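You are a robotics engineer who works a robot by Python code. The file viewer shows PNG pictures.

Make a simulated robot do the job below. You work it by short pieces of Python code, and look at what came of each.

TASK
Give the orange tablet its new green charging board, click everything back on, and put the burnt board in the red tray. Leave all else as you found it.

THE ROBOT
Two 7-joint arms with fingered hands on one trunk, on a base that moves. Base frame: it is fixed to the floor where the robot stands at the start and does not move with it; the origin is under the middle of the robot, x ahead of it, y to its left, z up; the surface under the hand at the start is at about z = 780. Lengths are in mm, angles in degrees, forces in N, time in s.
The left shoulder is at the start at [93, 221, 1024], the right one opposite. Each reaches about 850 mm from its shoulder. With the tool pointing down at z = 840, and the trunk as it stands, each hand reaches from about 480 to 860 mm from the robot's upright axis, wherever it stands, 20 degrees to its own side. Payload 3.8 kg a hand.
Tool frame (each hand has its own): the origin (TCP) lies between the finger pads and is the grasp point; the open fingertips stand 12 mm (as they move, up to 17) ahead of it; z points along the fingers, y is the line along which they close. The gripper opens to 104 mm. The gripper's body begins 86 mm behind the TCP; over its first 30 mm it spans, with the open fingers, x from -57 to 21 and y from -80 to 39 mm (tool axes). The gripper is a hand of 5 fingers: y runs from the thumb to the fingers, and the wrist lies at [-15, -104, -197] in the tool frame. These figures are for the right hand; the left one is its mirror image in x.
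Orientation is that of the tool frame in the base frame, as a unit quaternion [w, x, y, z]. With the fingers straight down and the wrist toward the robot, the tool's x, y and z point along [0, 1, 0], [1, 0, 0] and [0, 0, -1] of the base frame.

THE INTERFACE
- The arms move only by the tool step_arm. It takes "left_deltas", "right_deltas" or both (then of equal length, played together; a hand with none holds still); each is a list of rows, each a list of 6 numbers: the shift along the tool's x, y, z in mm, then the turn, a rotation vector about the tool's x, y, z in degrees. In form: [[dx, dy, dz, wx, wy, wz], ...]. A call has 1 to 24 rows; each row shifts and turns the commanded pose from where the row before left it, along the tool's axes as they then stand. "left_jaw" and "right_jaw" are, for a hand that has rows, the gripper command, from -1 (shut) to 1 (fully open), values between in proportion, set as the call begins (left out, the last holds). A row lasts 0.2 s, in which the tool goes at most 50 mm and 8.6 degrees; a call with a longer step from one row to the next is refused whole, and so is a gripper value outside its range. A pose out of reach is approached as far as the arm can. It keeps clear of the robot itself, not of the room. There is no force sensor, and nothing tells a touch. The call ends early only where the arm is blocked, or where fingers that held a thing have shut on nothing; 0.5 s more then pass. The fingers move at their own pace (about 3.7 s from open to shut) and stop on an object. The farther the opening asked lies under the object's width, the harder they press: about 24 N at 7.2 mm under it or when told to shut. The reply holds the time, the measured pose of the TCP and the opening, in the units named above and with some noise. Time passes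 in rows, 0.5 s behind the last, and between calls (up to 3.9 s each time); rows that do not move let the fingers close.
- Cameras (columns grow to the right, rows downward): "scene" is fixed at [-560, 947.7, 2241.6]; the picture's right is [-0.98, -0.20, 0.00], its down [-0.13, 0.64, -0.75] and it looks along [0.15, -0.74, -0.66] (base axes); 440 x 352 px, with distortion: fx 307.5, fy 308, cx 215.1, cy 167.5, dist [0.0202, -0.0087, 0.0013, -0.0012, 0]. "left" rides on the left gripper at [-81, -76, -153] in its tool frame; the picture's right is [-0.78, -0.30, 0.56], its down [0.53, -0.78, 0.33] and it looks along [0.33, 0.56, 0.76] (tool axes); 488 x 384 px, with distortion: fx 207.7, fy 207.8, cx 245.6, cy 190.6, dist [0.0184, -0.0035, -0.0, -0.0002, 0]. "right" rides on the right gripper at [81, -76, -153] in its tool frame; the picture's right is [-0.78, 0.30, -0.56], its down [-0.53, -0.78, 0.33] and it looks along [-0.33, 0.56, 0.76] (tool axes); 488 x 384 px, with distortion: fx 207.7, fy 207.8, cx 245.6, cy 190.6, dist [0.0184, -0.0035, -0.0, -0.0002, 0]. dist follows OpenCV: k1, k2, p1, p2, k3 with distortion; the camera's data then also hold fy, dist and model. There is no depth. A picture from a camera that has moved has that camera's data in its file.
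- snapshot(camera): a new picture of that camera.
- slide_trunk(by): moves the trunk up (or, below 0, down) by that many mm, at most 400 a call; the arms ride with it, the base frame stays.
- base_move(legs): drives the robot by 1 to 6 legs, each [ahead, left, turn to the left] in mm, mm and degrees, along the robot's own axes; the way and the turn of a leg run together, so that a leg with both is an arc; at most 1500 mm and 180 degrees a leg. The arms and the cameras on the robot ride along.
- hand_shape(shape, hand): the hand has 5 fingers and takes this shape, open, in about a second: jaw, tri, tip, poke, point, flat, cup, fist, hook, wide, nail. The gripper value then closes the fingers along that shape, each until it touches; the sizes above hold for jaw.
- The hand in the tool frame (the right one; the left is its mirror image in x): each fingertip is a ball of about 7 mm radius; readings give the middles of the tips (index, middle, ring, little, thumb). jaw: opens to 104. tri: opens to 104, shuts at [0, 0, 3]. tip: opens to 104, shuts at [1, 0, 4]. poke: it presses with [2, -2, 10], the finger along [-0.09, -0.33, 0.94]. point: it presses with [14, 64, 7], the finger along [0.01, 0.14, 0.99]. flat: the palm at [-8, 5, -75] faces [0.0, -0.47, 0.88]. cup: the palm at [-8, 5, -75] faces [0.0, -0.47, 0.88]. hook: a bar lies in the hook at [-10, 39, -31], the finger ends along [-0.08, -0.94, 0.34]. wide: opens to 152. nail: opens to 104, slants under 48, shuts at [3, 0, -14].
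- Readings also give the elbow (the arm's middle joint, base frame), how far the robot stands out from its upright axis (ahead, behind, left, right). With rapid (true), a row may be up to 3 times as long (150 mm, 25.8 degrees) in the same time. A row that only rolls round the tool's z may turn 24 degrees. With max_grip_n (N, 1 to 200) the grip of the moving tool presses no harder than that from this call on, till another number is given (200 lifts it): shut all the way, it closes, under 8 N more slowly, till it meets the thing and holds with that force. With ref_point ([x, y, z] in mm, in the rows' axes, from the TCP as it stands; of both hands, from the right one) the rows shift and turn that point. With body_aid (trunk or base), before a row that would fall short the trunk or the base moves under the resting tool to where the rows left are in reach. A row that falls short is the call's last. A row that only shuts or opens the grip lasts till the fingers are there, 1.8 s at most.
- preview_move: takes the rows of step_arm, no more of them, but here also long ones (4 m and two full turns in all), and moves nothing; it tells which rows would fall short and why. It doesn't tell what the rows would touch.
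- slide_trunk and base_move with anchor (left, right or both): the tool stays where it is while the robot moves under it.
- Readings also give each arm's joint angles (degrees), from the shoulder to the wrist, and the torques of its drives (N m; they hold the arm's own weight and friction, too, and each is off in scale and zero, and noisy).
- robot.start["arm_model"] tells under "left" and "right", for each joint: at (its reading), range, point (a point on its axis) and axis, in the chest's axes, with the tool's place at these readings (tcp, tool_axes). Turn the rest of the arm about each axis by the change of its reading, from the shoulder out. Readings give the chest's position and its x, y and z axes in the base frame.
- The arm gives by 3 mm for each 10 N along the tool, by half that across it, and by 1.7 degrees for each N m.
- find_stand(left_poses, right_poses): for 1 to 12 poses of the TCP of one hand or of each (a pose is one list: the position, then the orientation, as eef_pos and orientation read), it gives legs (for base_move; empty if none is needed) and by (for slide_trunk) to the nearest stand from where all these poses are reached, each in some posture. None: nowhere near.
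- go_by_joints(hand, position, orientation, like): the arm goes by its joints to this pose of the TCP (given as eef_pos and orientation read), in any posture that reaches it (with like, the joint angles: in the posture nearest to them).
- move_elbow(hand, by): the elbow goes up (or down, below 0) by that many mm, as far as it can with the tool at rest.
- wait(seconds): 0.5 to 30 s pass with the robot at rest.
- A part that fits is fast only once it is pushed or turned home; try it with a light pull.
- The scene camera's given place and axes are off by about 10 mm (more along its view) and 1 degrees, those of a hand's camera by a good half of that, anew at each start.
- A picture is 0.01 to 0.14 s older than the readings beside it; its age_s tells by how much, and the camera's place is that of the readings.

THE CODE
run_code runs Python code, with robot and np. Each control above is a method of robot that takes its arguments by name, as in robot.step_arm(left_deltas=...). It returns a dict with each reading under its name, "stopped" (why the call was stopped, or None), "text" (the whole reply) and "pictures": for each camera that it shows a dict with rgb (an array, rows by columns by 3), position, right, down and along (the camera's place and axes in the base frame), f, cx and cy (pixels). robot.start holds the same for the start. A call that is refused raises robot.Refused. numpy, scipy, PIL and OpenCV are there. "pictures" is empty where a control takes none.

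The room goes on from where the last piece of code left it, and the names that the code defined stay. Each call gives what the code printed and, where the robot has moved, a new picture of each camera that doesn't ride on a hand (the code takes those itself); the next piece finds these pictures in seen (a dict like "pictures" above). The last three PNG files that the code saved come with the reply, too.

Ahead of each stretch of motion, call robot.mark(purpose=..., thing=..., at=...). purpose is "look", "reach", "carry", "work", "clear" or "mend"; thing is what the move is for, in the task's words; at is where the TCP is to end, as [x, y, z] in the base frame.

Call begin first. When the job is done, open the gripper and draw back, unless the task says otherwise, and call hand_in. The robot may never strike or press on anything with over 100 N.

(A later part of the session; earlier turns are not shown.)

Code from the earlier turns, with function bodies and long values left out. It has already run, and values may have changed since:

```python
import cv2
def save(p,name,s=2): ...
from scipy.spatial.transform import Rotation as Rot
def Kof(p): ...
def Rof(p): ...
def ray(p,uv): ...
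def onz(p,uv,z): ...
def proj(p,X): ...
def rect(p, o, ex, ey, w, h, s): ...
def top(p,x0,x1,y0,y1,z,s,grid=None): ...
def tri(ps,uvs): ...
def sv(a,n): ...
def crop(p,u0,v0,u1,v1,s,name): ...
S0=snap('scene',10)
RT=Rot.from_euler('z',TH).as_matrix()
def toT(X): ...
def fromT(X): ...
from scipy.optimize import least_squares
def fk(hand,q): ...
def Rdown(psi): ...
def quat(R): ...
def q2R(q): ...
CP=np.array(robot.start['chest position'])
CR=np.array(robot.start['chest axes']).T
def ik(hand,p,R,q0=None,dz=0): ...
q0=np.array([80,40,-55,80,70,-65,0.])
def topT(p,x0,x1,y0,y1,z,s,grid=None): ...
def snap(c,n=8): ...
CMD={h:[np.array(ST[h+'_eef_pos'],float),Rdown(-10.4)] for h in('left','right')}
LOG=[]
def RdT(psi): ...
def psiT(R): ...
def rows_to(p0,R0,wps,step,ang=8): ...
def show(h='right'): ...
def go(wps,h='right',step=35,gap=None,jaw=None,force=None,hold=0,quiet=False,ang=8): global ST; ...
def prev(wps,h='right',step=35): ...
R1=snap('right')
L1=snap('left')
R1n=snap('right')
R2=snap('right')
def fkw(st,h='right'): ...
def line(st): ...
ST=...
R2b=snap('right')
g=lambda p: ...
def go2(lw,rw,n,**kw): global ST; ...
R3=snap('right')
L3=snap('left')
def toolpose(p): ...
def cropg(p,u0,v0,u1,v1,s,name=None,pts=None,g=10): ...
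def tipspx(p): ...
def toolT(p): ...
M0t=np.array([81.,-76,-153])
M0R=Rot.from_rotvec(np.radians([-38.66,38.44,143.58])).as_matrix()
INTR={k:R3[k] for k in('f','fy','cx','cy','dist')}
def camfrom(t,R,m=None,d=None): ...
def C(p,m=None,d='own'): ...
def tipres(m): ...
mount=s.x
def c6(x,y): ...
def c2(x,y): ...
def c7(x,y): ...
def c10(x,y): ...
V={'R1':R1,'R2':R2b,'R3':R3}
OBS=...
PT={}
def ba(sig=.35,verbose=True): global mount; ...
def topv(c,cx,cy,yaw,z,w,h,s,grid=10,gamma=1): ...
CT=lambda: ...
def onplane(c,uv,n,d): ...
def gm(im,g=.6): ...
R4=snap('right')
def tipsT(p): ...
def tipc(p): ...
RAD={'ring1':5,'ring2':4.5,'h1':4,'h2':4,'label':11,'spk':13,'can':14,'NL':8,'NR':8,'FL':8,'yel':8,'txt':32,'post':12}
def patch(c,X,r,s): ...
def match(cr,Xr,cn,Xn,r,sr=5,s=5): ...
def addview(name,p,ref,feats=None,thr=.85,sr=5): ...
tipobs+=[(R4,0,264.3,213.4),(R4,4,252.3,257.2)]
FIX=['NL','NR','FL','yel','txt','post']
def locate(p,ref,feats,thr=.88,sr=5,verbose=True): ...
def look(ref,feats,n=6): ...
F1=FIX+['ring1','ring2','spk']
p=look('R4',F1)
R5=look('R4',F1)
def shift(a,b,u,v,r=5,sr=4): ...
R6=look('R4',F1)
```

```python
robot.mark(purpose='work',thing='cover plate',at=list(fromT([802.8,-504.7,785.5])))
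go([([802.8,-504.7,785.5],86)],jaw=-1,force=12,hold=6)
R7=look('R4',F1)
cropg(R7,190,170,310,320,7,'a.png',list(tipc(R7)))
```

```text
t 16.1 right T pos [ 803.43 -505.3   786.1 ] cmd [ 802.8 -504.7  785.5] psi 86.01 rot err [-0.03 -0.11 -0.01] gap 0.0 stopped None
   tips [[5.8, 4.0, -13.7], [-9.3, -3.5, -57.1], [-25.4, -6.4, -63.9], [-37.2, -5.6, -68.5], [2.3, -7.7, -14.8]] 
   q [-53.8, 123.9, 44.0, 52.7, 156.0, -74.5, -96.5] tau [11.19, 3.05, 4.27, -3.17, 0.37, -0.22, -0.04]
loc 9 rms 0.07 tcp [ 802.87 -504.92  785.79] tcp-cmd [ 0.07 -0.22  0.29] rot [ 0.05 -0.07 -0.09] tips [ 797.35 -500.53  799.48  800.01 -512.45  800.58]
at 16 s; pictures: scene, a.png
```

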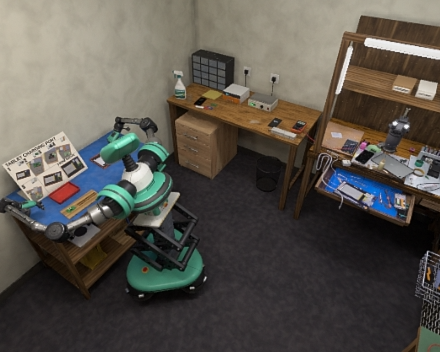

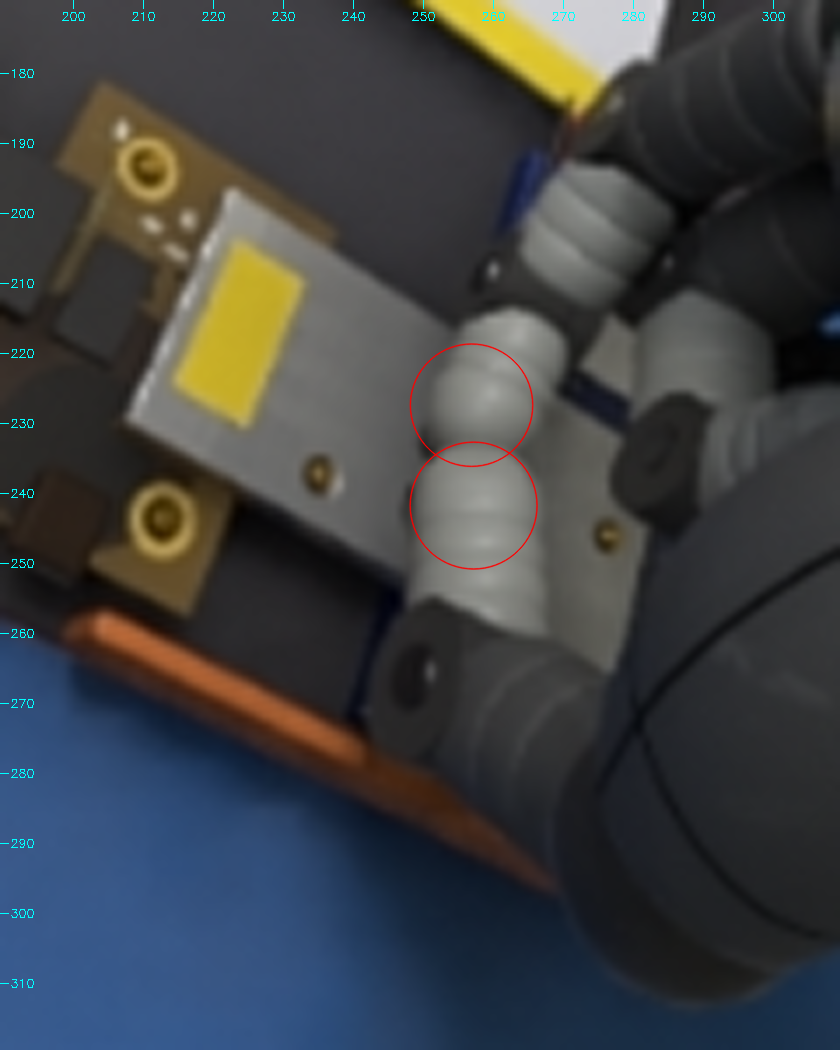

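```python
robot.mark(purpose='mend',thing='cover plate',at=list(fromT([802.6,-504.7,783.2])))
go([([802.6,-504.7,788],86)],gap=43,hold=7,quiet=True)
go([([802.6,-504.7,783.2],86)],step=2.5)
R8=look('R4',F1)
cropg(R8,190,170,310,320,7,'a.png',list(tipc(R8)))
```

```text
t 18.8 right T pos [ 801.86 -504.66  784.7 ] cmd [ 802.6 -504.7  783.2] psi 86.01 rot err [-0.03 -0.11 -0.01] gap 43.5 stopped None
   tips [[1.2, 29.4, -12.5], [-9.1, -3.6, -48.5], [-25.0, -7.4, -55.5], [-36.0, -7.6, -61.6], [0.9, -29.6, -15.7]] 
   q [-53.9, 123.8, 44.1, 52.9, 155.9, -74.3, -96.6] tau [13.06, 3.29, 4.28, -3.24, 0.39, 0.01, 0.08]
loc 9 rms 0.08 tcp [ 802.52 -504.6   784.01] tcp-cmd [-0.08  0.1   0.81] rot [-0.09 -0.05 -0.09] tips [ 803.41 -475.17  796.47  799.49 -534.04  799.75]
at 19 s; pictures: scene, a.png
```

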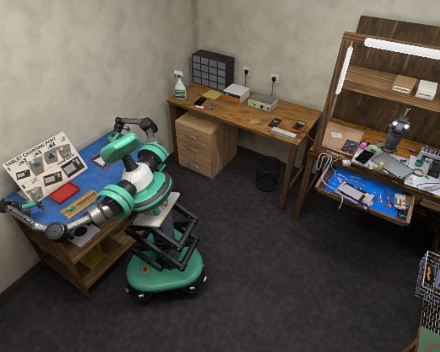

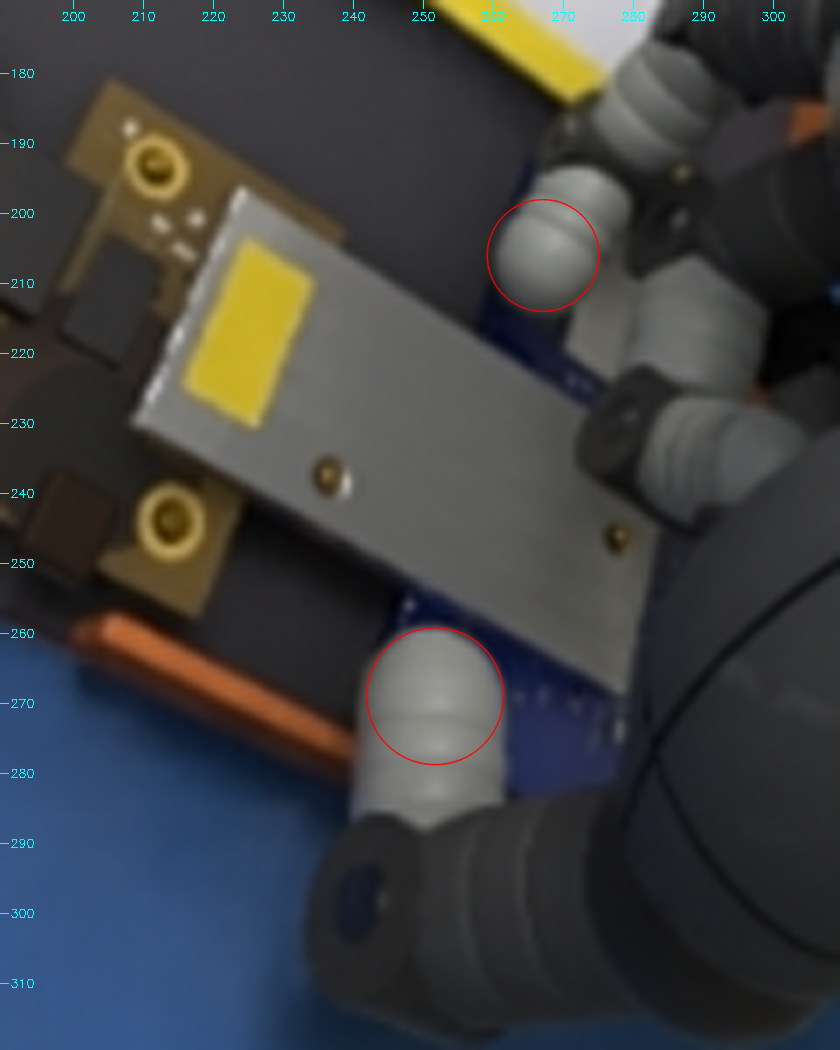

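```python
robot.mark(purpose='work',thing='cover plate',at=list(fromT([802.6,-504.7,783.2])))
go([([802.6,-504.7,783.2],86)],jaw=-1,force=12)
R9=look('R4',F1)
cropg(R9,190,170,310,320,7,'a.png',list(tipc(R9)))
sv(gm(np.hstack([cropg(R8,245,190,285,235,12),cropg(R9,245,190,285,235,12),cropg(R7,235,210,275,255,12)]),.5),'b.png')
```

```text
t 20.5 right T pos [ 801.66 -504.96  784.9 ] cmd [ 802.6 -504.7  783.2] psi 86.01 rot err [ 0.    0.   -0.01] gap 26.3 stopped None
   tips [[2.2, 19.7, -12.9], [-9.7, -2.7, -54.1], [-25.0, -6.0, -60.1], [-35.8, -7.6, -67.2], [1.3, -22.2, -15.3]] 
   q [-53.9, 123.8, 44.1, 52.9, 155.9, -74.3, -96.6] tau [12.44, 2.82, 4.51, -3.29, 0.43, 0.05, -0.04]
loc 9 rms 0.18 tcp [ 802.61 -503.65  784.1 ] tcp-cmd [0.01 1.05 0.9 ] rot [-0.07 -0.01  0.08] tips [ 801.76 -483.83  796.98  799.79 -525.69  799.43]
at 20 s; pictures: scene, a.png, b.png
```

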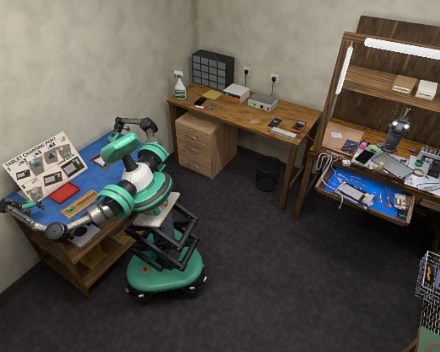

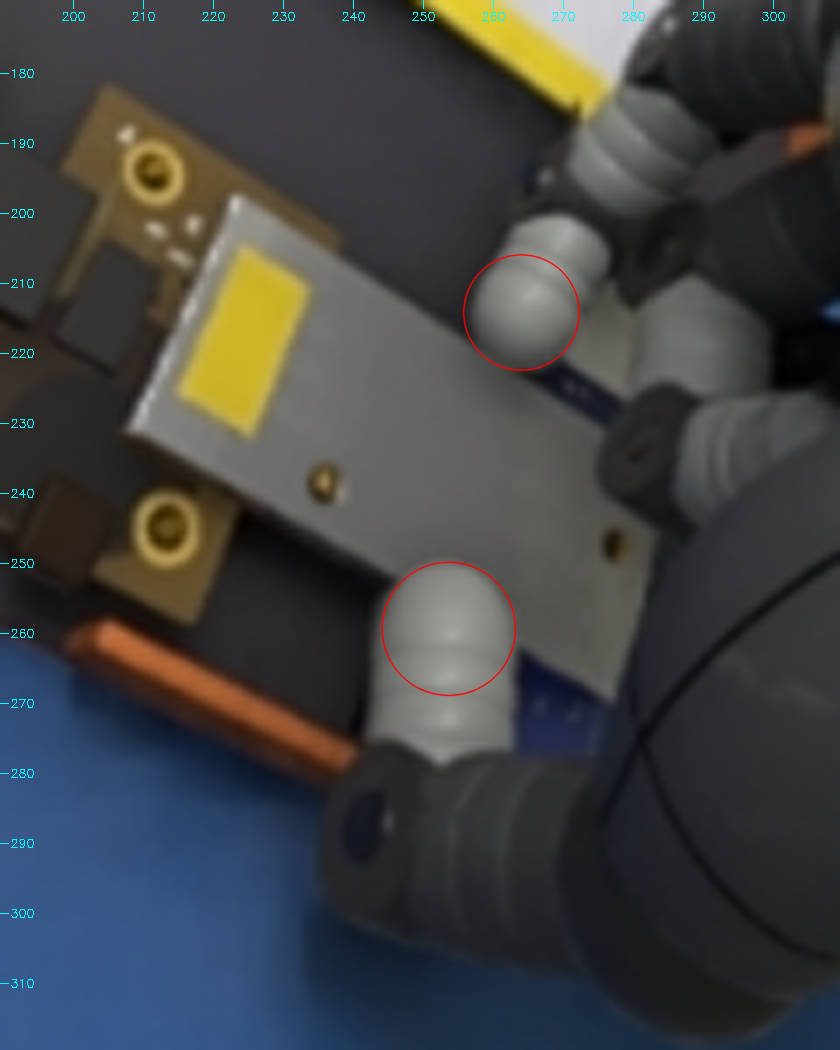

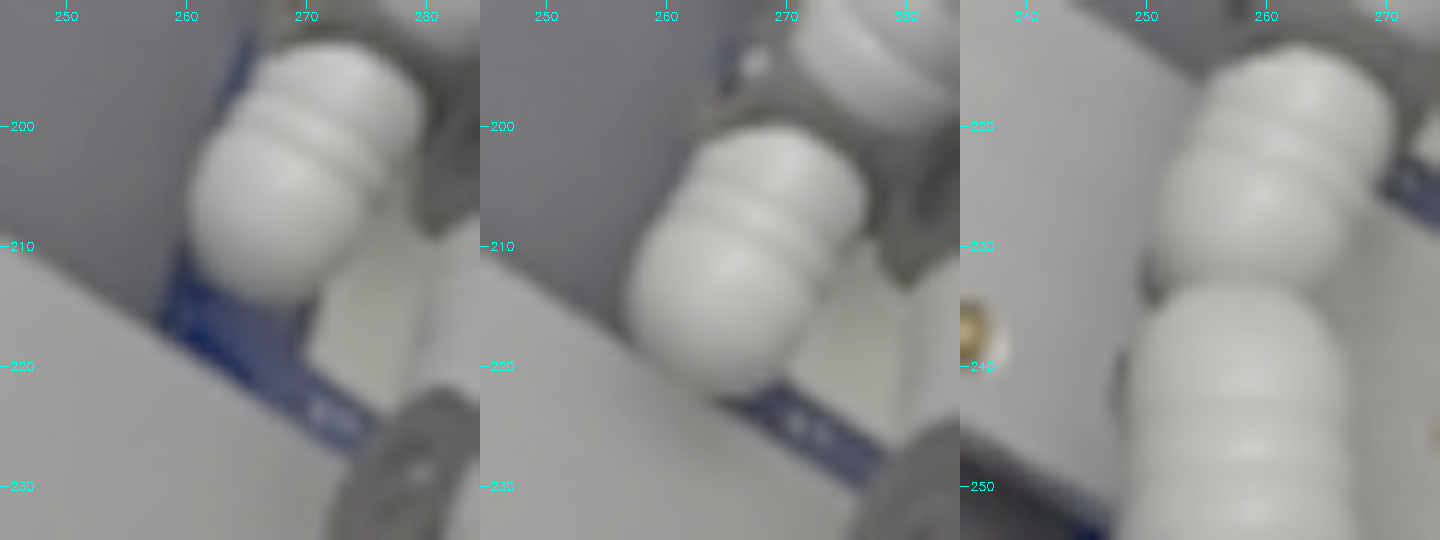

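```python
robot.mark(purpose='work',thing='cover plate',at=list(fromT([802.6,-504.7,793])))
go([([802.6,-504.7,793],86)],step=1.5)
R10=look('R4',F1)
cropg(R10,190,170,310,320,7,'a.png',list(tipc(R10)))
print(shift(R9,R10,224,218,13,8),shift(R9,R10,277,247,4,8))
```

```text
t 22.2 right T pos [ 802.29 -504.91  790.7 ] cmd [ 802.6 -504.7  793. ] psi 86.01 rot err [ 0.14  0.09 -0.01] gap 24.7 stopped None
   tips [[1.6, 19.7, -11.8], [-9.4, -1.4, -57.9], [-24.7, -3.1, -64.9], [-37.3, -5.3, -68.9], [1.3, -22.2, -15.3]] 
   q [-52.8, 123.5, 44.0, 53.4, 155.3, -74.8, -95.9] tau [15.1, 2.84, 5.53, -3.97, 0.74, -0.15, 0.15]
loc 9 rms 0.46 tcp [ 802.36 -503.81  785.17] tcp-cmd [-0.24  0.89 -7.83] rot [ 1.4  -0.08  0.32] tips [ 802.01 -484.34  797.44  799.62 -526.25  799.92]
(0.0, 0.0, 0.99) (-0.5, 0.0, 0.87)
at 22 s; pictures: scene, a.png
```

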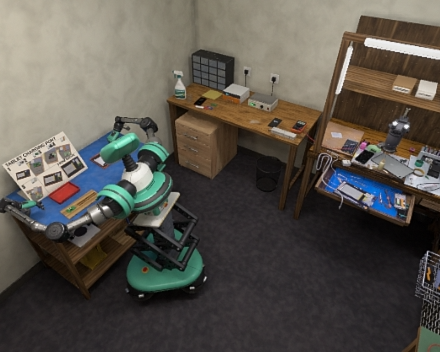

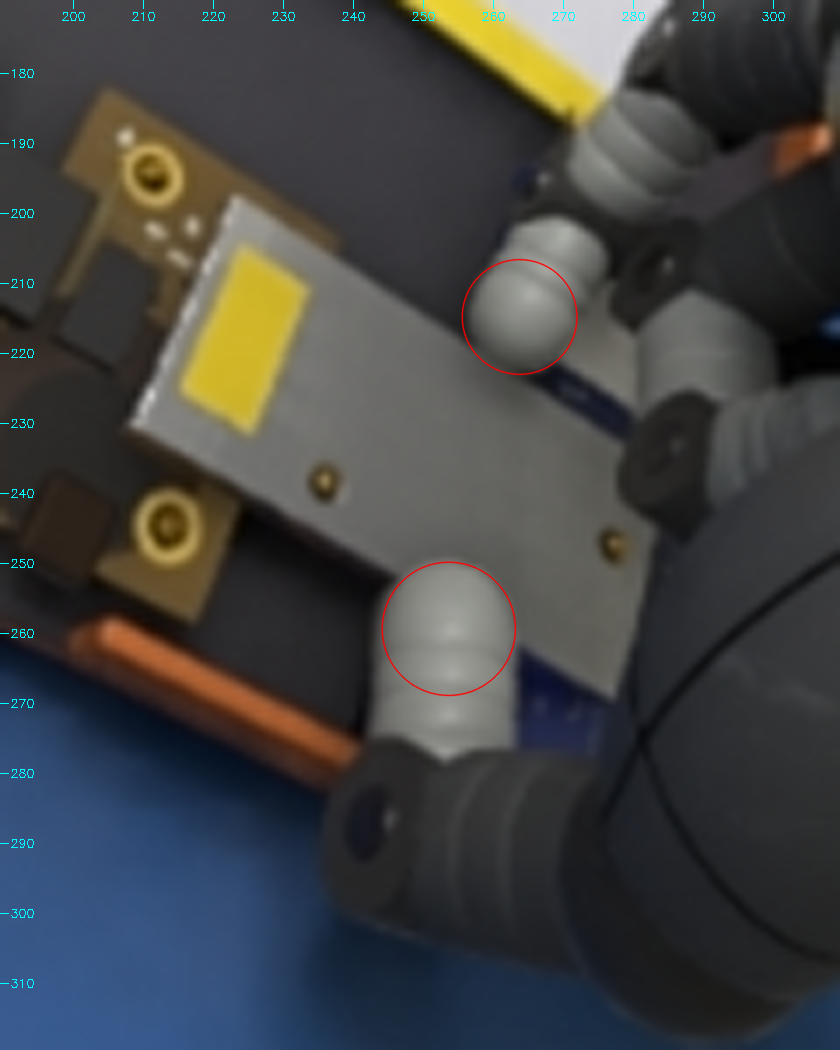

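```python
robot.mark(purpose='mend',thing='orange tablet',at=list(fromT([802.6,-504.7,784.3])))
go([([802.6,-504.7,784.3],86)],step=2.2,quiet=True)
go([([802.6,-504.7,784.3],86)],gap=42,force=200)
def RTilt(psi,tilt,roll=0): return Rdown(psi)@Rot.from_euler('x',-tilt,degrees=True).as_matrix()@Rot.from_euler('y',roll,degrees=True).as_matrix()
print(RTilt(0,40)@np.array([-15,-104,-197]),RTilt(0,40)@np.array([88,-73,-153]))
tl={'cover':([790,-505,783],-94),'coverup':([790,-505,830],-94),'spk':([716,-500,783],-94),'brd':([760,-505,780],-4),'brdup':([760,-505,830],-4),'rail0':([565,25,785],-93),'rail1':([562,-70,785],-93),'new':([572,88,785],-3),'tray':([720,15,790],-4)}
tr={'hold1':([735,-537,798],RTilt(0,40)),'hold2':([790,-548,798],RTilt(86,40)),'hold3':([690,-535,798],RTilt(20,40))}
for st in [(150,-430,-10),(170,-430,-5),(150,-380,-15),(175,-480,0)]:
    print(st)
    Rb=Rot.from_euler('z',st[2],degrees=True).as_matrix()
    for k,(p_,ps) in tl.items():
        q,e=ik('left',Rb.T@(np.array(p_)-[st[0],st[1],0]),Rdown(ps-st[2]),q0)
        print('  ',k,q.round(0),round(e,1),(Rb@(CP+CR@fk('left',q)[2][3])+[st[0],st[1],0]).round(0))
    for k,(p_,R_) in tr.items():
        q,e=ik('right',Rb.T@(np.array(p_)-[st[0],st[1],0]),Rb.T@R_,np.array([30,60,0,100,70,-50,0.]))
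        print('  R',k,q.round(0),round(e,1),(Rb@(CP+CR@fk('right',q)[2][3])+[st[0],st[1],0]).round(0))
print('other table',toT(onz(S0,[(500/3,300/3),(570/3,252/3),(890/3,435/3)],760)),'own',toT(onz(S0,[(488/3,460/3),(340/3,392/3)],780)))
```

```text
t 24.8 right T pos [ 803.79 -504.07  784.3 ] cmd [ 802.6 -504.7  784.3] psi 86.15 rot err [ 0.11 -0.03 -0.15] gap 45.5 stopped None
   tips [[1.5, 28.5, -15.1], [-9.4, -4.1, -48.1], [-25.2, -6.2, -58.1], [-36.5, -6.8, -63.5], [0.4, -31.2, -13.2]] 
   q [-54.0, 123.8, 44.3, 52.8, 155.7, -74.3, -96.5] tau [11.96, 2.33, 3.7, -4.03, 0.1, -0.01, -0.11]
[-206.3   -15.     84.06] [-154.27   88.     70.28]
(150, -430, -10)
   cover [ 89.  22. -65.  62.  95. -73. -52.] 0.0 [ 562. -190.  950.]
   coverup [ 94.  23. -66.  63.  98. -76. -49.] 0.0 [ 567. -189.  975.]
   spk [ 85.  34. -67.  87.  93. -69. -38.] 0.0 [ 545. -134.  939.]
   brd [ 96.  28. -85.  97.  45. -82.  77.] 0.0 [ 563. -167.  975.]
   brdup [104.  28. -86.  97.  52. -84.  76.] 0.0 [ 567. -166. 1010.]
   rail0 [  89.  109.  -85.   93.  132.  -86. -104.] 0.0 [ 269.   64. 1047.]
   rail1 [ 91. 110. -85. 111. 129. -76. -91.] 0.0 [ 261.   64. 1047.]
   new [-24.  38.  69. 114.  72. -80. -19.] 0.0 [186.  -6. 858.]
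   tray [-10.  63.  40. 104.  68. -68.   2.] 0.0 [296.  43. 912.]
  R hold1 [ 36.  19. -44. 118. -24. -58.  49.] 0.0 [ 300. -758.  764.]
  R hold2 [ 79.   9. -33.  33. 110. -86. -89.] 0.0 [ 463. -738.  909.]
  R hold3 [ 32.  35. -40. 127.   1. -41.  37.] 0.0 [ 264. -829.  789.]
(170, -430, -5)
   cover [ 90.  16. -68.  62.  96. -72. -51.] 0.0 [ 565. -186.  952.]
   coverup [ 95.  17. -68.  62.  99. -75. -48.] 0.0 [ 570. -185.  977.]
   spk [ 87.  27. -70.  87.  93. -68. -37.] 0.0 [ 549. -130.  939.]
   brd [101.  21. -91.  96.  48. -80.  80.] 0.0 [ 569. -166.  993.]
   brdup [109.  21. -92.  96.  55. -81.  79.] 0.0 [ 571. -165. 1033.]
   rail0 [  85.  105.  -80.   95.  131.  -85. -103.] 0.0 [ 267.   75. 1047.]
   rail1 [ 86. 106. -80. 113. 129. -75. -89.] 0.0 [ 262.   74. 1047.]
   new [-23.  41.  64. 116.  72. -79. -17.] 0.0 [181.   4. 861.]
   tray [ -6.  69.  32. 106.  69. -65.   5.] 0.0 [293.  60. 930.]
  R hold1 [ 27.  22. -38. 126. -27. -59.  47.] 0.0 [ 304. -757.  755.]
  R hold2 [ 66.  21. -29.  57. 111. -82. -81.] 0.0 [ 462. -770.  863.]
  R hold3 [ 21.  40. -32. 134.  -2. -42.  39.] 0.0 [ 270. -837.  793.]
(150, -380, -15)
   cover [ 89.  24. -65.  64.  93. -71. -47.] 0.0 [ 580. -170.  948.]
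   coverup [ 94.  24. -66.  64.  96. -74. -44.] 0.0 [ 586. -169.  973.]
   spk [ 85.  34. -67.  88.  91. -67. -33.] 0.0 [ 568. -118.  938.]
   brd [ 94.  26. -82.  94.  42. -85.  79.] 0.0 [ 584. -162.  967.]
   brdup [107.  27. -89.  95.  53. -84.  81.] 0.0 [ 589. -160. 1024.]
   rail0 [ 95. 118. -90. 103. 130. -82. -99.] 0.0 [ 264.  100. 1047.]
   rail1 [ 95. 117. -89. 119. 128. -72. -86.] 0.0 [ 267.  101. 1048.]
   new [ 87. 141. -92. 124. 102. -33. -11.] 0.0 [ 163.   61. 1095.]
   tray [-15.  56.  48. 113.  62. -73.   7.] 0.0 [304.  70. 890.]
  R hold1 [ 39.  22. -45. 116. -17. -53.  47.] 0.0 [ 279. -738.  774.]
  R hold2 [  91.    3.  -60.   11.  135.  -90. -101.] 13.2 [ 462. -681.  959.]
  R hold3 [ 37.  39. -41. 123.  11. -35.  32.] 0.0 [ 239. -805.  806.]
(175, -480, 0)
   cover [ 91.  16. -69.  61.  98. -74. -55.] 0.0 [ 548. -207.  954.]
   coverup [ 96.  16. -69.  62. 101. -77. -53.] 0.0 [ 553. -205.  978.]
   spk [ 87.  28. -70.  87.  95. -70. -42.] 0.0 [ 527. -148.  940.]
   brd [ 99.  23. -89.  98.  47. -78.  76.] 0.0 [ 546. -173.  988.]
   brdup [108.  23. -90.  99.  55. -79.  75.] 0.0 [ 549. -172. 1028.]
   rail0 [  68.   96.  -62.   84.  130.  -91. -108.] 0.0 [ 275.   35. 1037.]
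   rail1 [ 77.  99. -70. 104. 130. -80. -95.] 0.0 [ 258.   34. 1041.]
   new [-19.  50.  58. 106.  76. -76. -21.] 0.0 [183. -19. 879.]
   tray [  7.  79.  13.  96.  80. -57.  -0.] 0.0 [288.  29. 970.]
  R hold1 [ 24.  18. -39. 127. -35. -64.  47.] 0.0 [ 324. -771.  745.]
  R hold2 [ 60.  26. -28.  69. 111. -75. -75.] 0.0 [ 469. -816.  844.]
  R hold3 [ 17.  34. -32. 137. -12. -48.  40.] 0.0 [ 293. -851.  773.]
other table [[ 1028.21 -1303.95   760.  ]
 [ 1050.88 -1704.93   760.  ]
 [ -311.19 -1334.56   760.  ]] own [[ 484.03 -633.98  780.  ]
 [1026.46 -631.96  780.  ]]
at 25 s; pictures: scene
```

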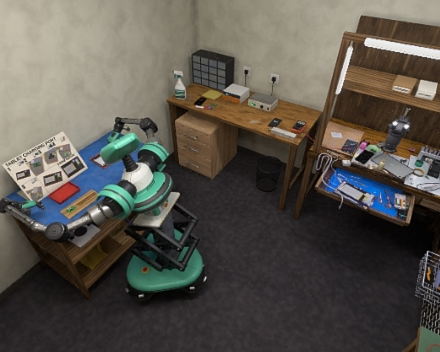

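```python
def pose(w): return fromT(w[0]),(RdT(w[1]) if np.isscalar(w[1]) else RT@w[1])
def go(wps,h='right',step=35,gap=None,jaw=None,force=None,hold=0,quiet=False,ang=8,other=None):
    global ST
    W=[pose(w)+tuple(w[2:]) for w in wps]
    rows,p,R=rows_to(*CMD[h],W,step,ang)
    rows+=[[0.]*6]*hold
    kw={};D={h:rows};new={h:[p,R]}
    if other is not None:
        o='left' if h=='right' else 'right';p1,R1_=pose(other)
        D[o],a,b=rows_to(*CMD[o],[(p1,R1_)],max(1e-6,np.linalg.norm(p1-CMD[o][0]))/len(rows),8.5);new[o]=[a,b]
        assert len(D[o])==len(rows)
    if gap is not None: jaw=gap/52-1
    if jaw is not None: kw[h+'_jaw']=float(jaw)
    if force is not None: kw['max_grip_n']=force
    for i in range(0,len(rows),24):
        ST=robot.step_arm(**{k+'_deltas':v[i:i+24] for k,v in D.items()},**kw); kw={}
        if ST['stopped']: print('STOPPED',ST['text']); break
    for k in D: CMD[k]=new[k] if not ST['stopped'] else [np.array(ST[k+'_eef_pos'],float),q2R(ST[k+'_orientation'])]
    LOG.append((h,CMD[h][0].copy(),CMD[h][1].copy(),{k:v for k,v in ST.items() if k not in('pictures',)}))
    extra=[l for l in ST['text'].split('\n') if not l.startswith(('time','left_','right_','trunk','robot x','stands','chest'))]
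    if extra and not ST['stopped']: print('NOTE',extra)
    if not quiet:
        for k in D: show(k)
    return not ST['stopped']
def prev(wps,h='right'):
    rows,p,R=rows_to(*CMD[h],[pose(w) for w in wps],1000,200)
    print(robot.preview_move(**{h+'_deltas':rows})['text'].split('\n')[0])
def show(h='right'):
    R=q2R(ST[h+'_orientation']);T=ST[h+'_fingertips']
    print('t',ST['time'],h,'pos',toT(ST[h+'_eef_pos']),'cmd',toT(CMD[h][0]),'rot err',np.degrees(Rot.from_matrix(CMD[h][1].T@R).as_rotvec()),'gap',ST[h+'_finger_gap'],'tips',T[0],T[4])
    print('   q',ST[h+'_joint angles'],'tau',ST[h+'_joint torques'])
Ra=snap('right')
w=[([802.6,-504.7,815],86,16),([700,-530,870],RTilt(35,10)),([725,-545,850],RTilt(0,40))]
prev(w);prev([([570,130,880],-50)],'left')
print('edge',onz(C(R1),[(1,290),(155,383)],781))
robot.mark(purpose='reach',thing='orange tablet (to hold it down)',at=list(fromT([735,-537,798])))
go(w,other=([570,130,880],-50))
Rb_=snap('right');La=snap('left')
ST=robot.hand_shape(shape='poke',hand='right');print(ST['right_fingertips'])
Rc=snap('right')
save(Rc,'a.png');save(La,'b.png')
```

```text
every row is in reach
every row is in reach
edge [[ 486.71 -419.99  781.  ]
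 [ 488.4  -608.88  781.  ]]
NOTE ["left joints allow a turn about the tool's z of: [150.0, -190.0]", "right joints allow a turn about the tool's z of: [280.0, -30.0]"]
t 28.4 right pos [ 725.75 -545.38  849.6 ] cmd [ 725. -545.  850.] rot err [ 0.   -0.18  0.09] gap 43.2 tips [1.5, 28.5, -15.1] [1.2, -29.0, -15.0]
   q [-12.9, 34.3, 40.0, 131.7, 33.4, -39.5, 15.5] tau [2.01, 6.52, 4.5, 5.51, -0.06, 0.82, -0.06]
t 28.4 left pos [568.79 130.93 882.6 ] cmd [570. 130. 880.] rot err [0.   0.   0.01] gap 103.8 tips [-5.6, 58.1, 3.5] [-0.4, -59.3, 2.0]
   q [75.6, 74.1, -45.4, 114.3, 103.8, -72.5, -25.7] tau [9.45, 3.53, 8.27, 0.7, 0.21, 0.84, -0.06]
[[2.0, 1.2, 2.9], [-8.9, -3.6, -44.2], [-24.9, -6.8, -48.4], [-37.6, -8.5, -56.6], [14.9, 1.7, -36.3]]
at 30 s; pictures: scene, a.png, b.png
```

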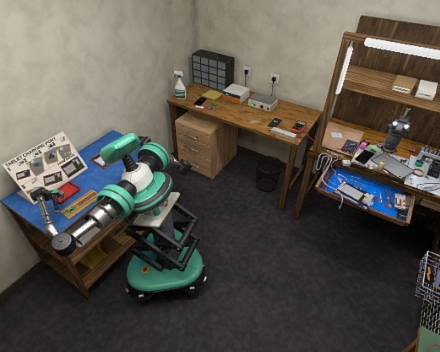

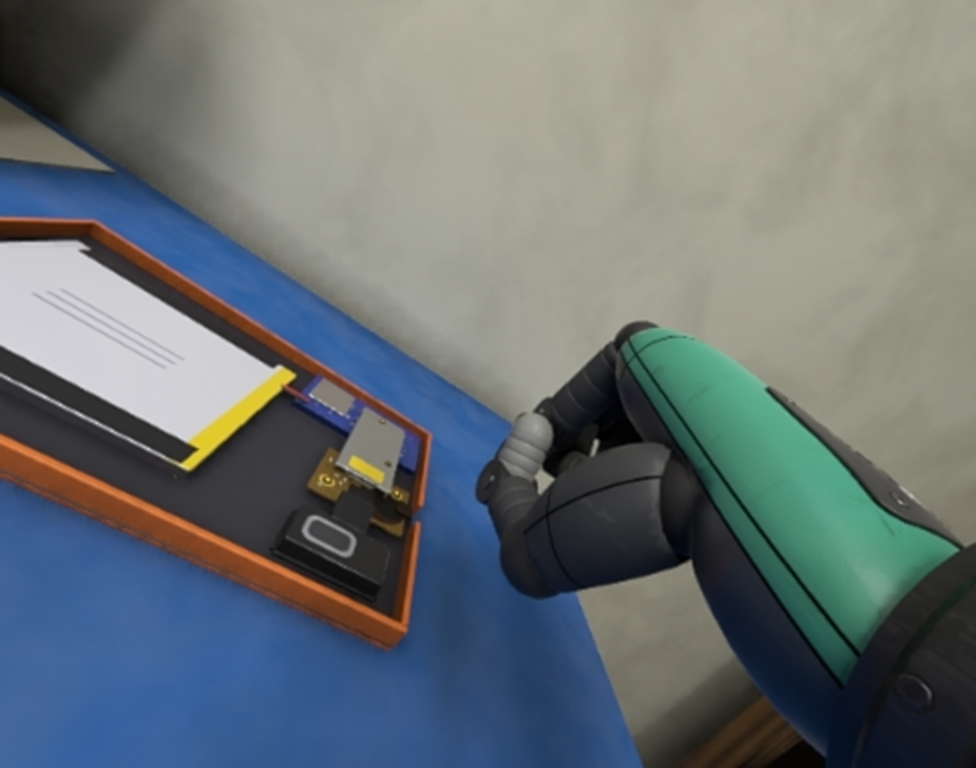

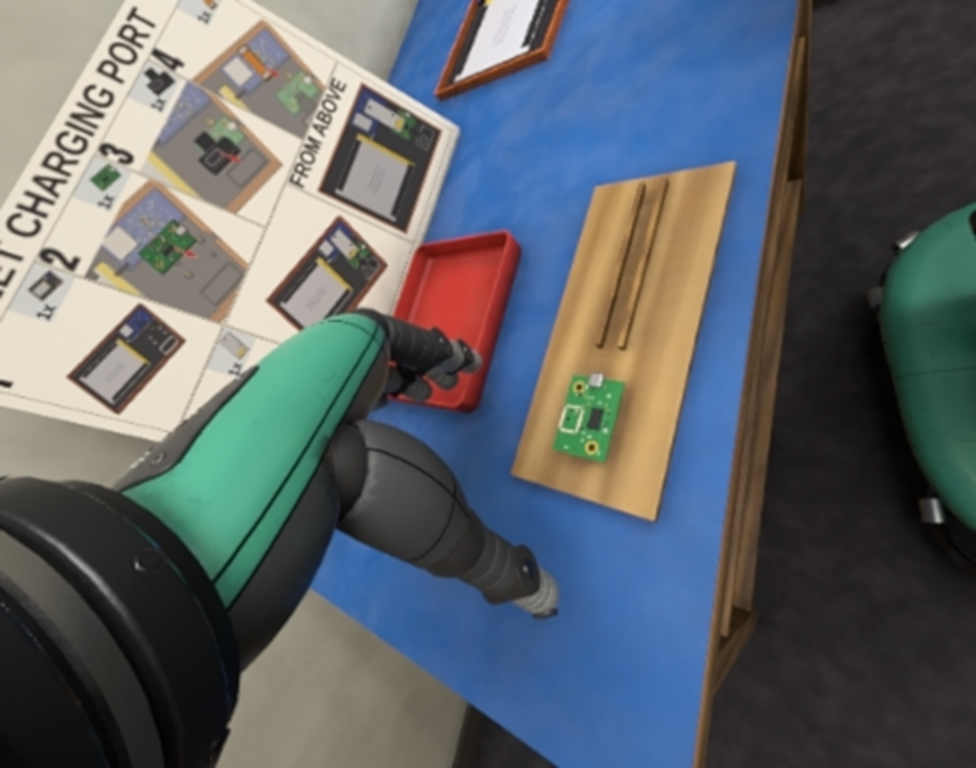

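```python
robot.mark(purpose='reach',thing='cover plate',at=list(fromT([657,-225,880])))
ST=robot.base_move(legs=[[9.5,-260,-12.1]],anchor='right');print(ST['text'])
ST=robot.hand_shape(shape='nail',hand='left')
for h in('left','right'):
    R=q2R(ST[h+'_orientation']);print(h,toT(ST[h+'_eef_pos']),psiT(R),toT(ST[h+'_elbow']))
print(toT(ST['robot x, y, heading'][:2]+[0]))
Rd=snap('right');Lb=snap('left');save(Rd,'a.png');save(Lb,'b.png')
```

```text
time: 35.9
left_eef_pos: [529.5, -463.5, 882.1]
left_orientation: [-0.001, 0.999, 0.048, 0.0]
left_finger_gap: 103.8
left_shape: jaw
left_fingertips: [[-5.6, 58.1, 3.5], [11.6, 58.4, 3.5], [28.2, 59.4, 0.0], [43.0, 57.3, -18.8], [-0.4, -59.3, 2.0]]
left_joint angles: [75.5, 74.0, -45.5, 114.1, 103.7, -72.4, -25.9]
left_joint torques: [9.62, 4.39, 8.21, 0.69, 0.36, 0.81, -0.08]
left_elbow: [344.6, -102.7, 989.7]
right_eef_pos: [461.9, -782.0, 850.0]
right_orientation: [0.285, 0.782, 0.521, 0.187]
right_finger_gap: 0.0
right_shape: poke
right_fingertips: [[2.0, 1.2, 2.9], [-8.6, -4.8, -47.3], [-25.0, -7.3, -54.9], [-36.8, -8.5, -61.2], [6.1, -3.6, -41.1]]
right_joint angles: [19.1, 6.7, -27.4, 134.4, -28.0, -64.2, 27.1]
right_joint torques: [6.48, -1.25, 0.72, 7.17, -0.29, 0.84, 0.03]
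right_elbow: [7.7, -764.8, 733.3]
trunk travel left (down, up): [-119.0, 338.0]
robot x, y, heading: [-17.8, -495.9, -22.2]
stands out: [575.0, 386.0, 570.0, 351.0]
chest position: [31.3, -510.7, 1035.4]
chest axes: [[0.8843, -0.3635, -0.2931], [0.3801, 0.925, -0.0004], [0.2713, -0.111, 0.9561]]
left [ 666.51 -225.72  882.2 ] -61.99832491668799 [357.67  36.99 989.7 ]
right [ 725.98 -545.94  850.  ] -0.07388211853432526 [ 299.79 -703.64  733.3 ]
[ 173.29 -464.87    0.  ]
at 37 s; pictures: scene, a.png, b.png
```

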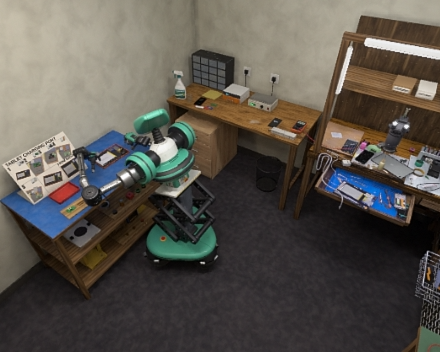

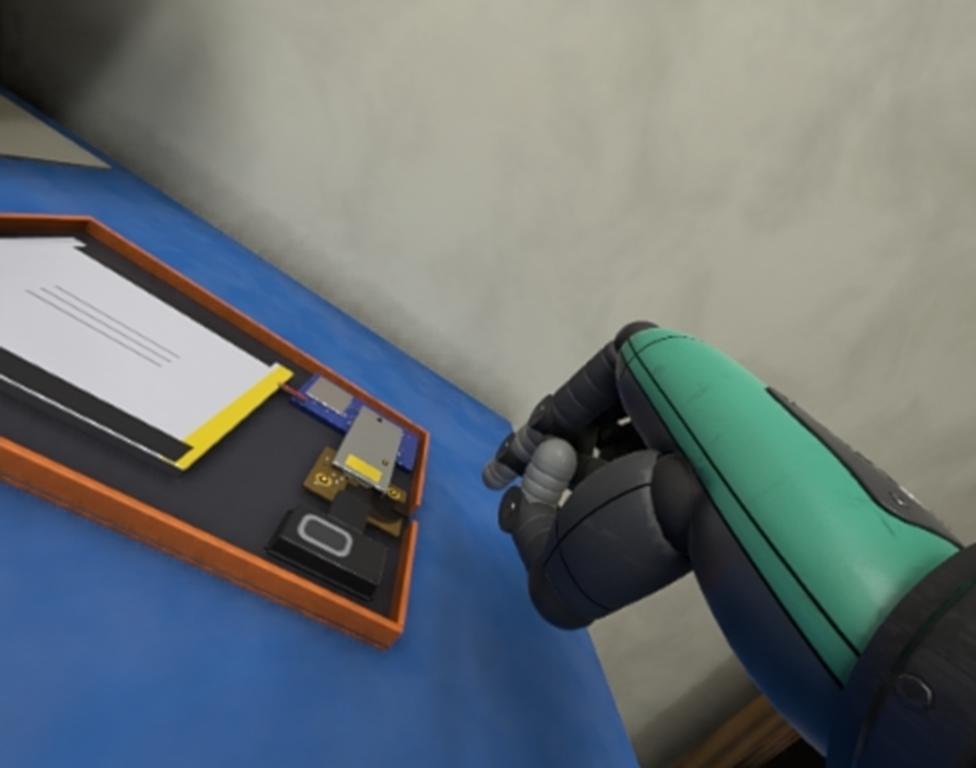

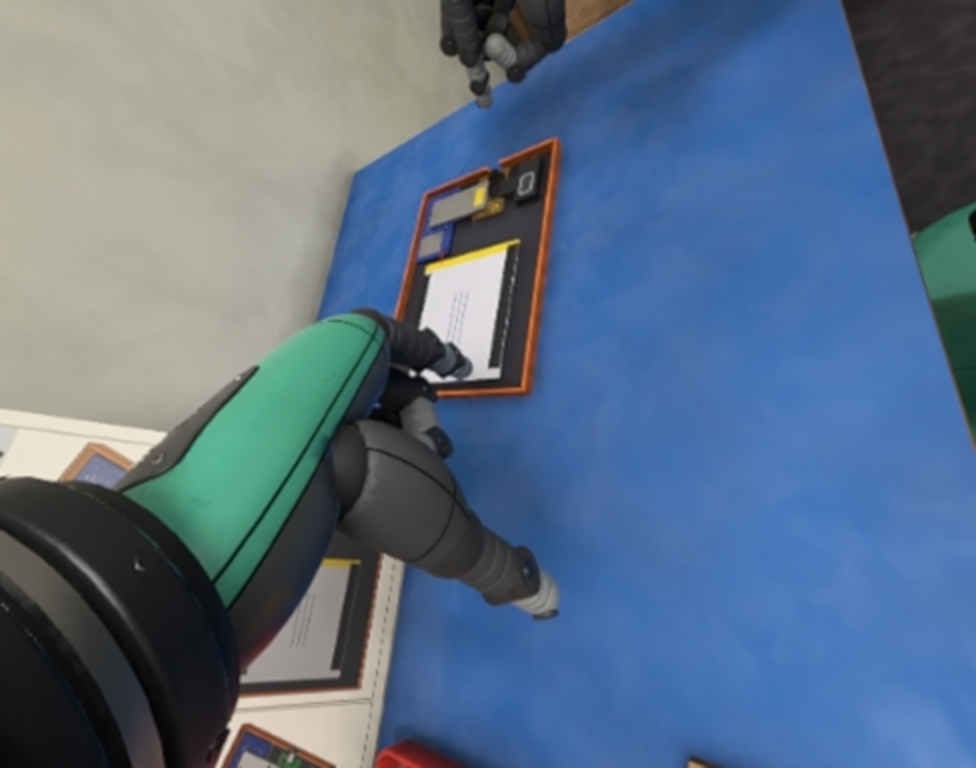

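```python
MT={'right':mount.copy(),'left':np.zeros(6)}
M0={'right':(M0t,M0R),'left':(M0t*[-1,1,1],Rot.from_rotvec(np.radians([-38.66,-38.44,-143.58])).as_matrix())}
EP={0:np.zeros(3),1:np.zeros(3),2:np.zeros(3)};EREF=2;ENOW=2
PIV=np.array([760,-505,0.])
def rv(d):
    return cv2.Rodrigues(np.radians(np.array(d,float)))[0]
def adj(t,R,d=None,e=None):
    if d is not None: t=t+d[:3];R=rv(d[3:])@R
    if e is not None: Re=rv([0,0,e[2]]);t=Re@(t-PIV)+PIV+[e[0],e[1],0];R=Re@R
    return t,R
def cam2(h,t,R,m=None):
    m=MT[h] if m is None else m
    Rc=R@rv(m[3:])@M0[h][1]
    return dict(INTR,position=t+R@(M0[h][0]+m[:3]),right=Rc[:,0],down=Rc[:,1],along=Rc[:,2])
def tool(p): return adj(*toolT(p),p.get('d'),EP[p.get('ep',ENOW)])
def C(p):
    c=cam2(p['cam'],*tool(p));c['rgb']=p['rgb'];c['rgbf']=p['rgbf'];return c
def tipsT(p):
    t,R=tool(p);return (np.array(p['st'][p['cam']+'_fingertips'])@R.T+t)[[0,4]]
def tipres(MM):
    cs={h:cam2(h,np.zeros(3),np.eye(3),MM[h]) for h in MM}
    return np.array([proj(cs[p['cam']],p['st'][p['cam']+'_fingertips'][i])[0]-[u,v] for p,i,u,v in tipobs])
SIG={}
def ba(verbose=True,pts=None):
    names=[n for n in OBS if len(OBS[n])>1];vs=list(V);eps=[e for e in EP if e!=EREF]
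    for n in names:
        if n not in PT: PT[n]=tri([C(V[v]) for v in OBS[n]],[OBS[n][v] for v in OBS[n]])[0]
    x0=np.r_[MT['right'],MT['left'],np.concatenate([EP[e] for e in eps]),np.concatenate([V[v].get('d',np.zeros(6)) for v in vs]),np.concatenate([PT[n] for n in names])]
    o1=12+3*len(eps);o2=o1+6*len(vs)
    idx={v:[i for i,n in enumerate(names) if v in OBS[n]] for v in vs}
    ob={v:np.array([OBS[names[i]][v] for i in idx[v]]).reshape(-1,2) for v in vs}
    sg={v:np.array([SIG.get(names[i],.3) for i in idx[v]])[:,None] for v in vs}
    tp={v:toolT(V[v]) for v in vs}
    def f(x,det=False):
        MM={'right':x[:6],'left':x[6:12]};E={e:x[12+3*k:15+3*k] for k,e in enumerate(eps)};E[EREF]=np.zeros(3)
        D=x[o1:o2].reshape(-1,6);X=x[o2:].reshape(-1,3)
        r=[tipres(MM).ravel()/.8,x[:12]/([5,5,5,.6,.6,.6]*2),x[12:o1]/10,(D/[.6,.6,.5,.13,.13,.13]).ravel()];dd={}
        for k,v in enumerate(vs):
            if not idx[v]: continue
            h=V[v]['cam'];e=proj(cam2(h,*adj(*tp[v],D[k],E[V[v]['ep']]),MM[h]),X[idx[v]])-ob[v];r.append((e/sg[v]).ravel());dd[v]=e
        return dd if det else np.concatenate(r)
    s=least_squares(f,x0,loss='soft_l1',f_scale=2,max_nfev=25,x_scale='jac')
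    x=s.x;MT['right']=x[:6];MT['left']=x[6:12]
    for k,e in enumerate(eps): EP[e]=x[12+3*k:15+3*k]
    sd=np.sqrt(np.diag(np.linalg.pinv(s.jac.T@s.jac)))
    for k,v in enumerate(vs): V[v]['d']=x[o1+6*k:o1+6+6*k]
    for k,n in enumerate(names): PT[n]=x[o2+3*k:][:3]
    print('mount R',MT['right'],sd[:6],'\n      L',MT['left'],sd[6:12],'\n EP',EP);dd=f(x,True)
    if verbose:
        for v in dd: print(v,V[v]['d'],'rms %.2f'%np.sqrt((dd[v]**2).mean()),'n',len(dd[v]),[(names[i],e.round(1).tolist()) for i,e in zip(idx[v],dd[v]) if abs(e).max()>.9])
    for k,n in enumerate(names):
        if pts is None or n in pts: print(n,PT[n],sd[o2+3*k:][:3],len(OBS[n]))
for p_ in [R1,R1n,R2,R2b,R3,R4,R5,R6,R7,R8]: p_['ep']=0
for p_ in [Ra,Rb_,Rc,La,L3,L1]: p_['ep']=1
Rd['ep']=2;Lb['ep']=2
_snap=snap
def snap(c,n=8):
    p=_snap(c,n);p['ep']=ENOW;return p
OBS.pop('post');PT.pop('post')
for n,uv,r_ in [('bat1',c2(405,306),7),('bat3',c2(566,280),8),('bat4',c2(467,196),8),('tx1',c2(485,309),9),('tx2',c2(508,257),9)]:
    OBS[n]={'R3':uv};PT[n]=onz(C(R3),uv,788.1)[0];RAD[n]=r_
NEW=['bat1','bat3','bat4','tx1','tx2']
for v in['R4','R2','R1']: addview(v,V[v],'R3',NEW,.75)
for n in['NL','NR','FL','yel']: SIG[n]=.6
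addview('R8',R8,'R4');addview('Ra',Ra,'R8')
PL=['ring1','ring2','h1','h2','label','spk','can']+NEW
addview('Rc',Rc,['R2','R3'],PL,.7);addview('Rd',Rd,'Rc',PL,.8,8)
addview('Lb',Lb,['R2','R3'],[n for n in PL if n!='bat3'],.7,12)
cropg(Rd,130,170,280,330,7,'a.png',[OBS[n]['Rd'] for n in OBS if 'Rd' in OBS[n]]+list(tipc(Rd)))
cropg(Lb,190,40,300,205,6,'b.png',[OBS[n]['Lb'] for n in OBS if 'Lb' in OBS[n]]+list(tipc(Lb)))
def tipall(p):
    c=cam2(p['cam'],np.zeros(3),np.eye(3));T=np.array(p['st'][p['cam']+'_fingertips']);return np.c_[proj(c,T),7.4*c['f']/((T-c['position'])@c['along'])]
cropg(La,180,165,290,320,7,'c.png',tipall(La));print(tipall(La))
```

```text
R4 bat1 1.00 [0.  0.1]; bat3 1.00 [-0.  0.]; bat4 1.00 [0.1 0.1]; tx1 0.97 [0.  0.3]; tx2 0.98 [-0. -0.]
R2 bat1 0.99 [0.1 0.2]; bat3 0.99 [-0.1  0.2]; bat4 0.99 [-0.1  0.1]; tx1 0.93 [-0.1 -0. ]; tx2 0.94 [-0.1  0.2]
R1 bat1 0.99 [0.4 0.1]; bat3 0.99 [ 0.2 -0.2]; bat4 0.99 [ 0.2 -0.2]; tx1 0.91 [ 0.2 -0. ]; tx2 0.94 [0.2 0. ]
R8 ring1 0.96 [0.1 0.1]; ring2 0.98 [0. 0.]; h1 0.92 [-0.1 -0. ]; h2 0.87 [-0.1 -0.2]; label 0.99 [ 0.2 -0. ]; spk 0.99 [0.2 0.1]; NL 1.00 [0.1 0.1]; NR 1.00 [-0.2  0.2]; FL 1.00 [-0.3  0.1]; yel 1.00 [-0.2  0.1]; txt 0.98 [ 0.1 -0.1]; bat1 1.00 [0.1 0.2]; bat3 0.99 [-0.   0.2]; bat4 1.00 [-0.   0.2]; tx1 0.97 [0.  0.1]; tx2 0.98 [-0. -0.]
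Ra ring1 0.98 [1.6 2.2]; ring2 0.98 [1.7 2.4]; h1 0.97 [1.5 2.3]; h2 0.89 [1.1 2. ]; label 0.99 [1.7 2.1]; spk 0.99 [1.8 2.6]; NL 1.00 [1.1 1.2]; NR 1.00 [1.9 3.4]; FL 0.99 [0.5 1.1]; yel 1.00 [1.1 2.1]; txt 0.99 [1.  1.6]; bat1 1.00 [1.3 2. ]; bat3 1.00 [0.9 1.2]; bat4 1.00 [1.  1.4]; tx1 0.98 [1.1 1.8]; tx2 0.98 [1.  1.2]
Rc ring1 x(0.65); ring2 x(0.51); h1 0.94 [1.3 1.1]; h2 0.87 [0.9 1.3]; label 0.95 [1.3 1.2]; spk 0.97 [1.5 1.4]; can 0.81 [1.3 0.7]; bat1 0.98 [3.6 0.9]; bat3 0.98 [3.1 1.3]; bat4 x(0.00); tx1 0.95 [2.8 1.1]; tx2 0.94 [4.  1.6]
Rd h1 0.97 [0.3 0.3]; h2 x(0.73); label 0.98 [0.4 0.4]; spk 0.99 [0.3 0.6]; can 0.97 [ 0.5 -0.2]; bat1 1.00 [ 2.  -0.2]; bat3 0.99 [ 1.8 -0.1]; tx1 0.99 [1.6 0. ]; tx2 0.86 [4.7 1.5]
Lb ring1 x(0.49); ring2 x(0.00); h1 x(0.69); h2 x(0.59); label 0.92 [-3.2  2.7]; spk 0.84 [-3.8  2.9]; can 0.84 [-2.6  2.2]; bat1 0.96 [-3.3  1.6]; bat4 0.99 [-2.7  0. ]; tx1 0.84 [-2.8  1.6]; tx2 x(0.00)
[[235.17 179.28   7.02]
 [223.03 187.88   6.84]
 [209.59 194.25   6.73]
 [187.43 197.61   7.06]
 [271.24 301.05   9.97]]
at 37 s; pictures: a.png, b.png, c.png
```

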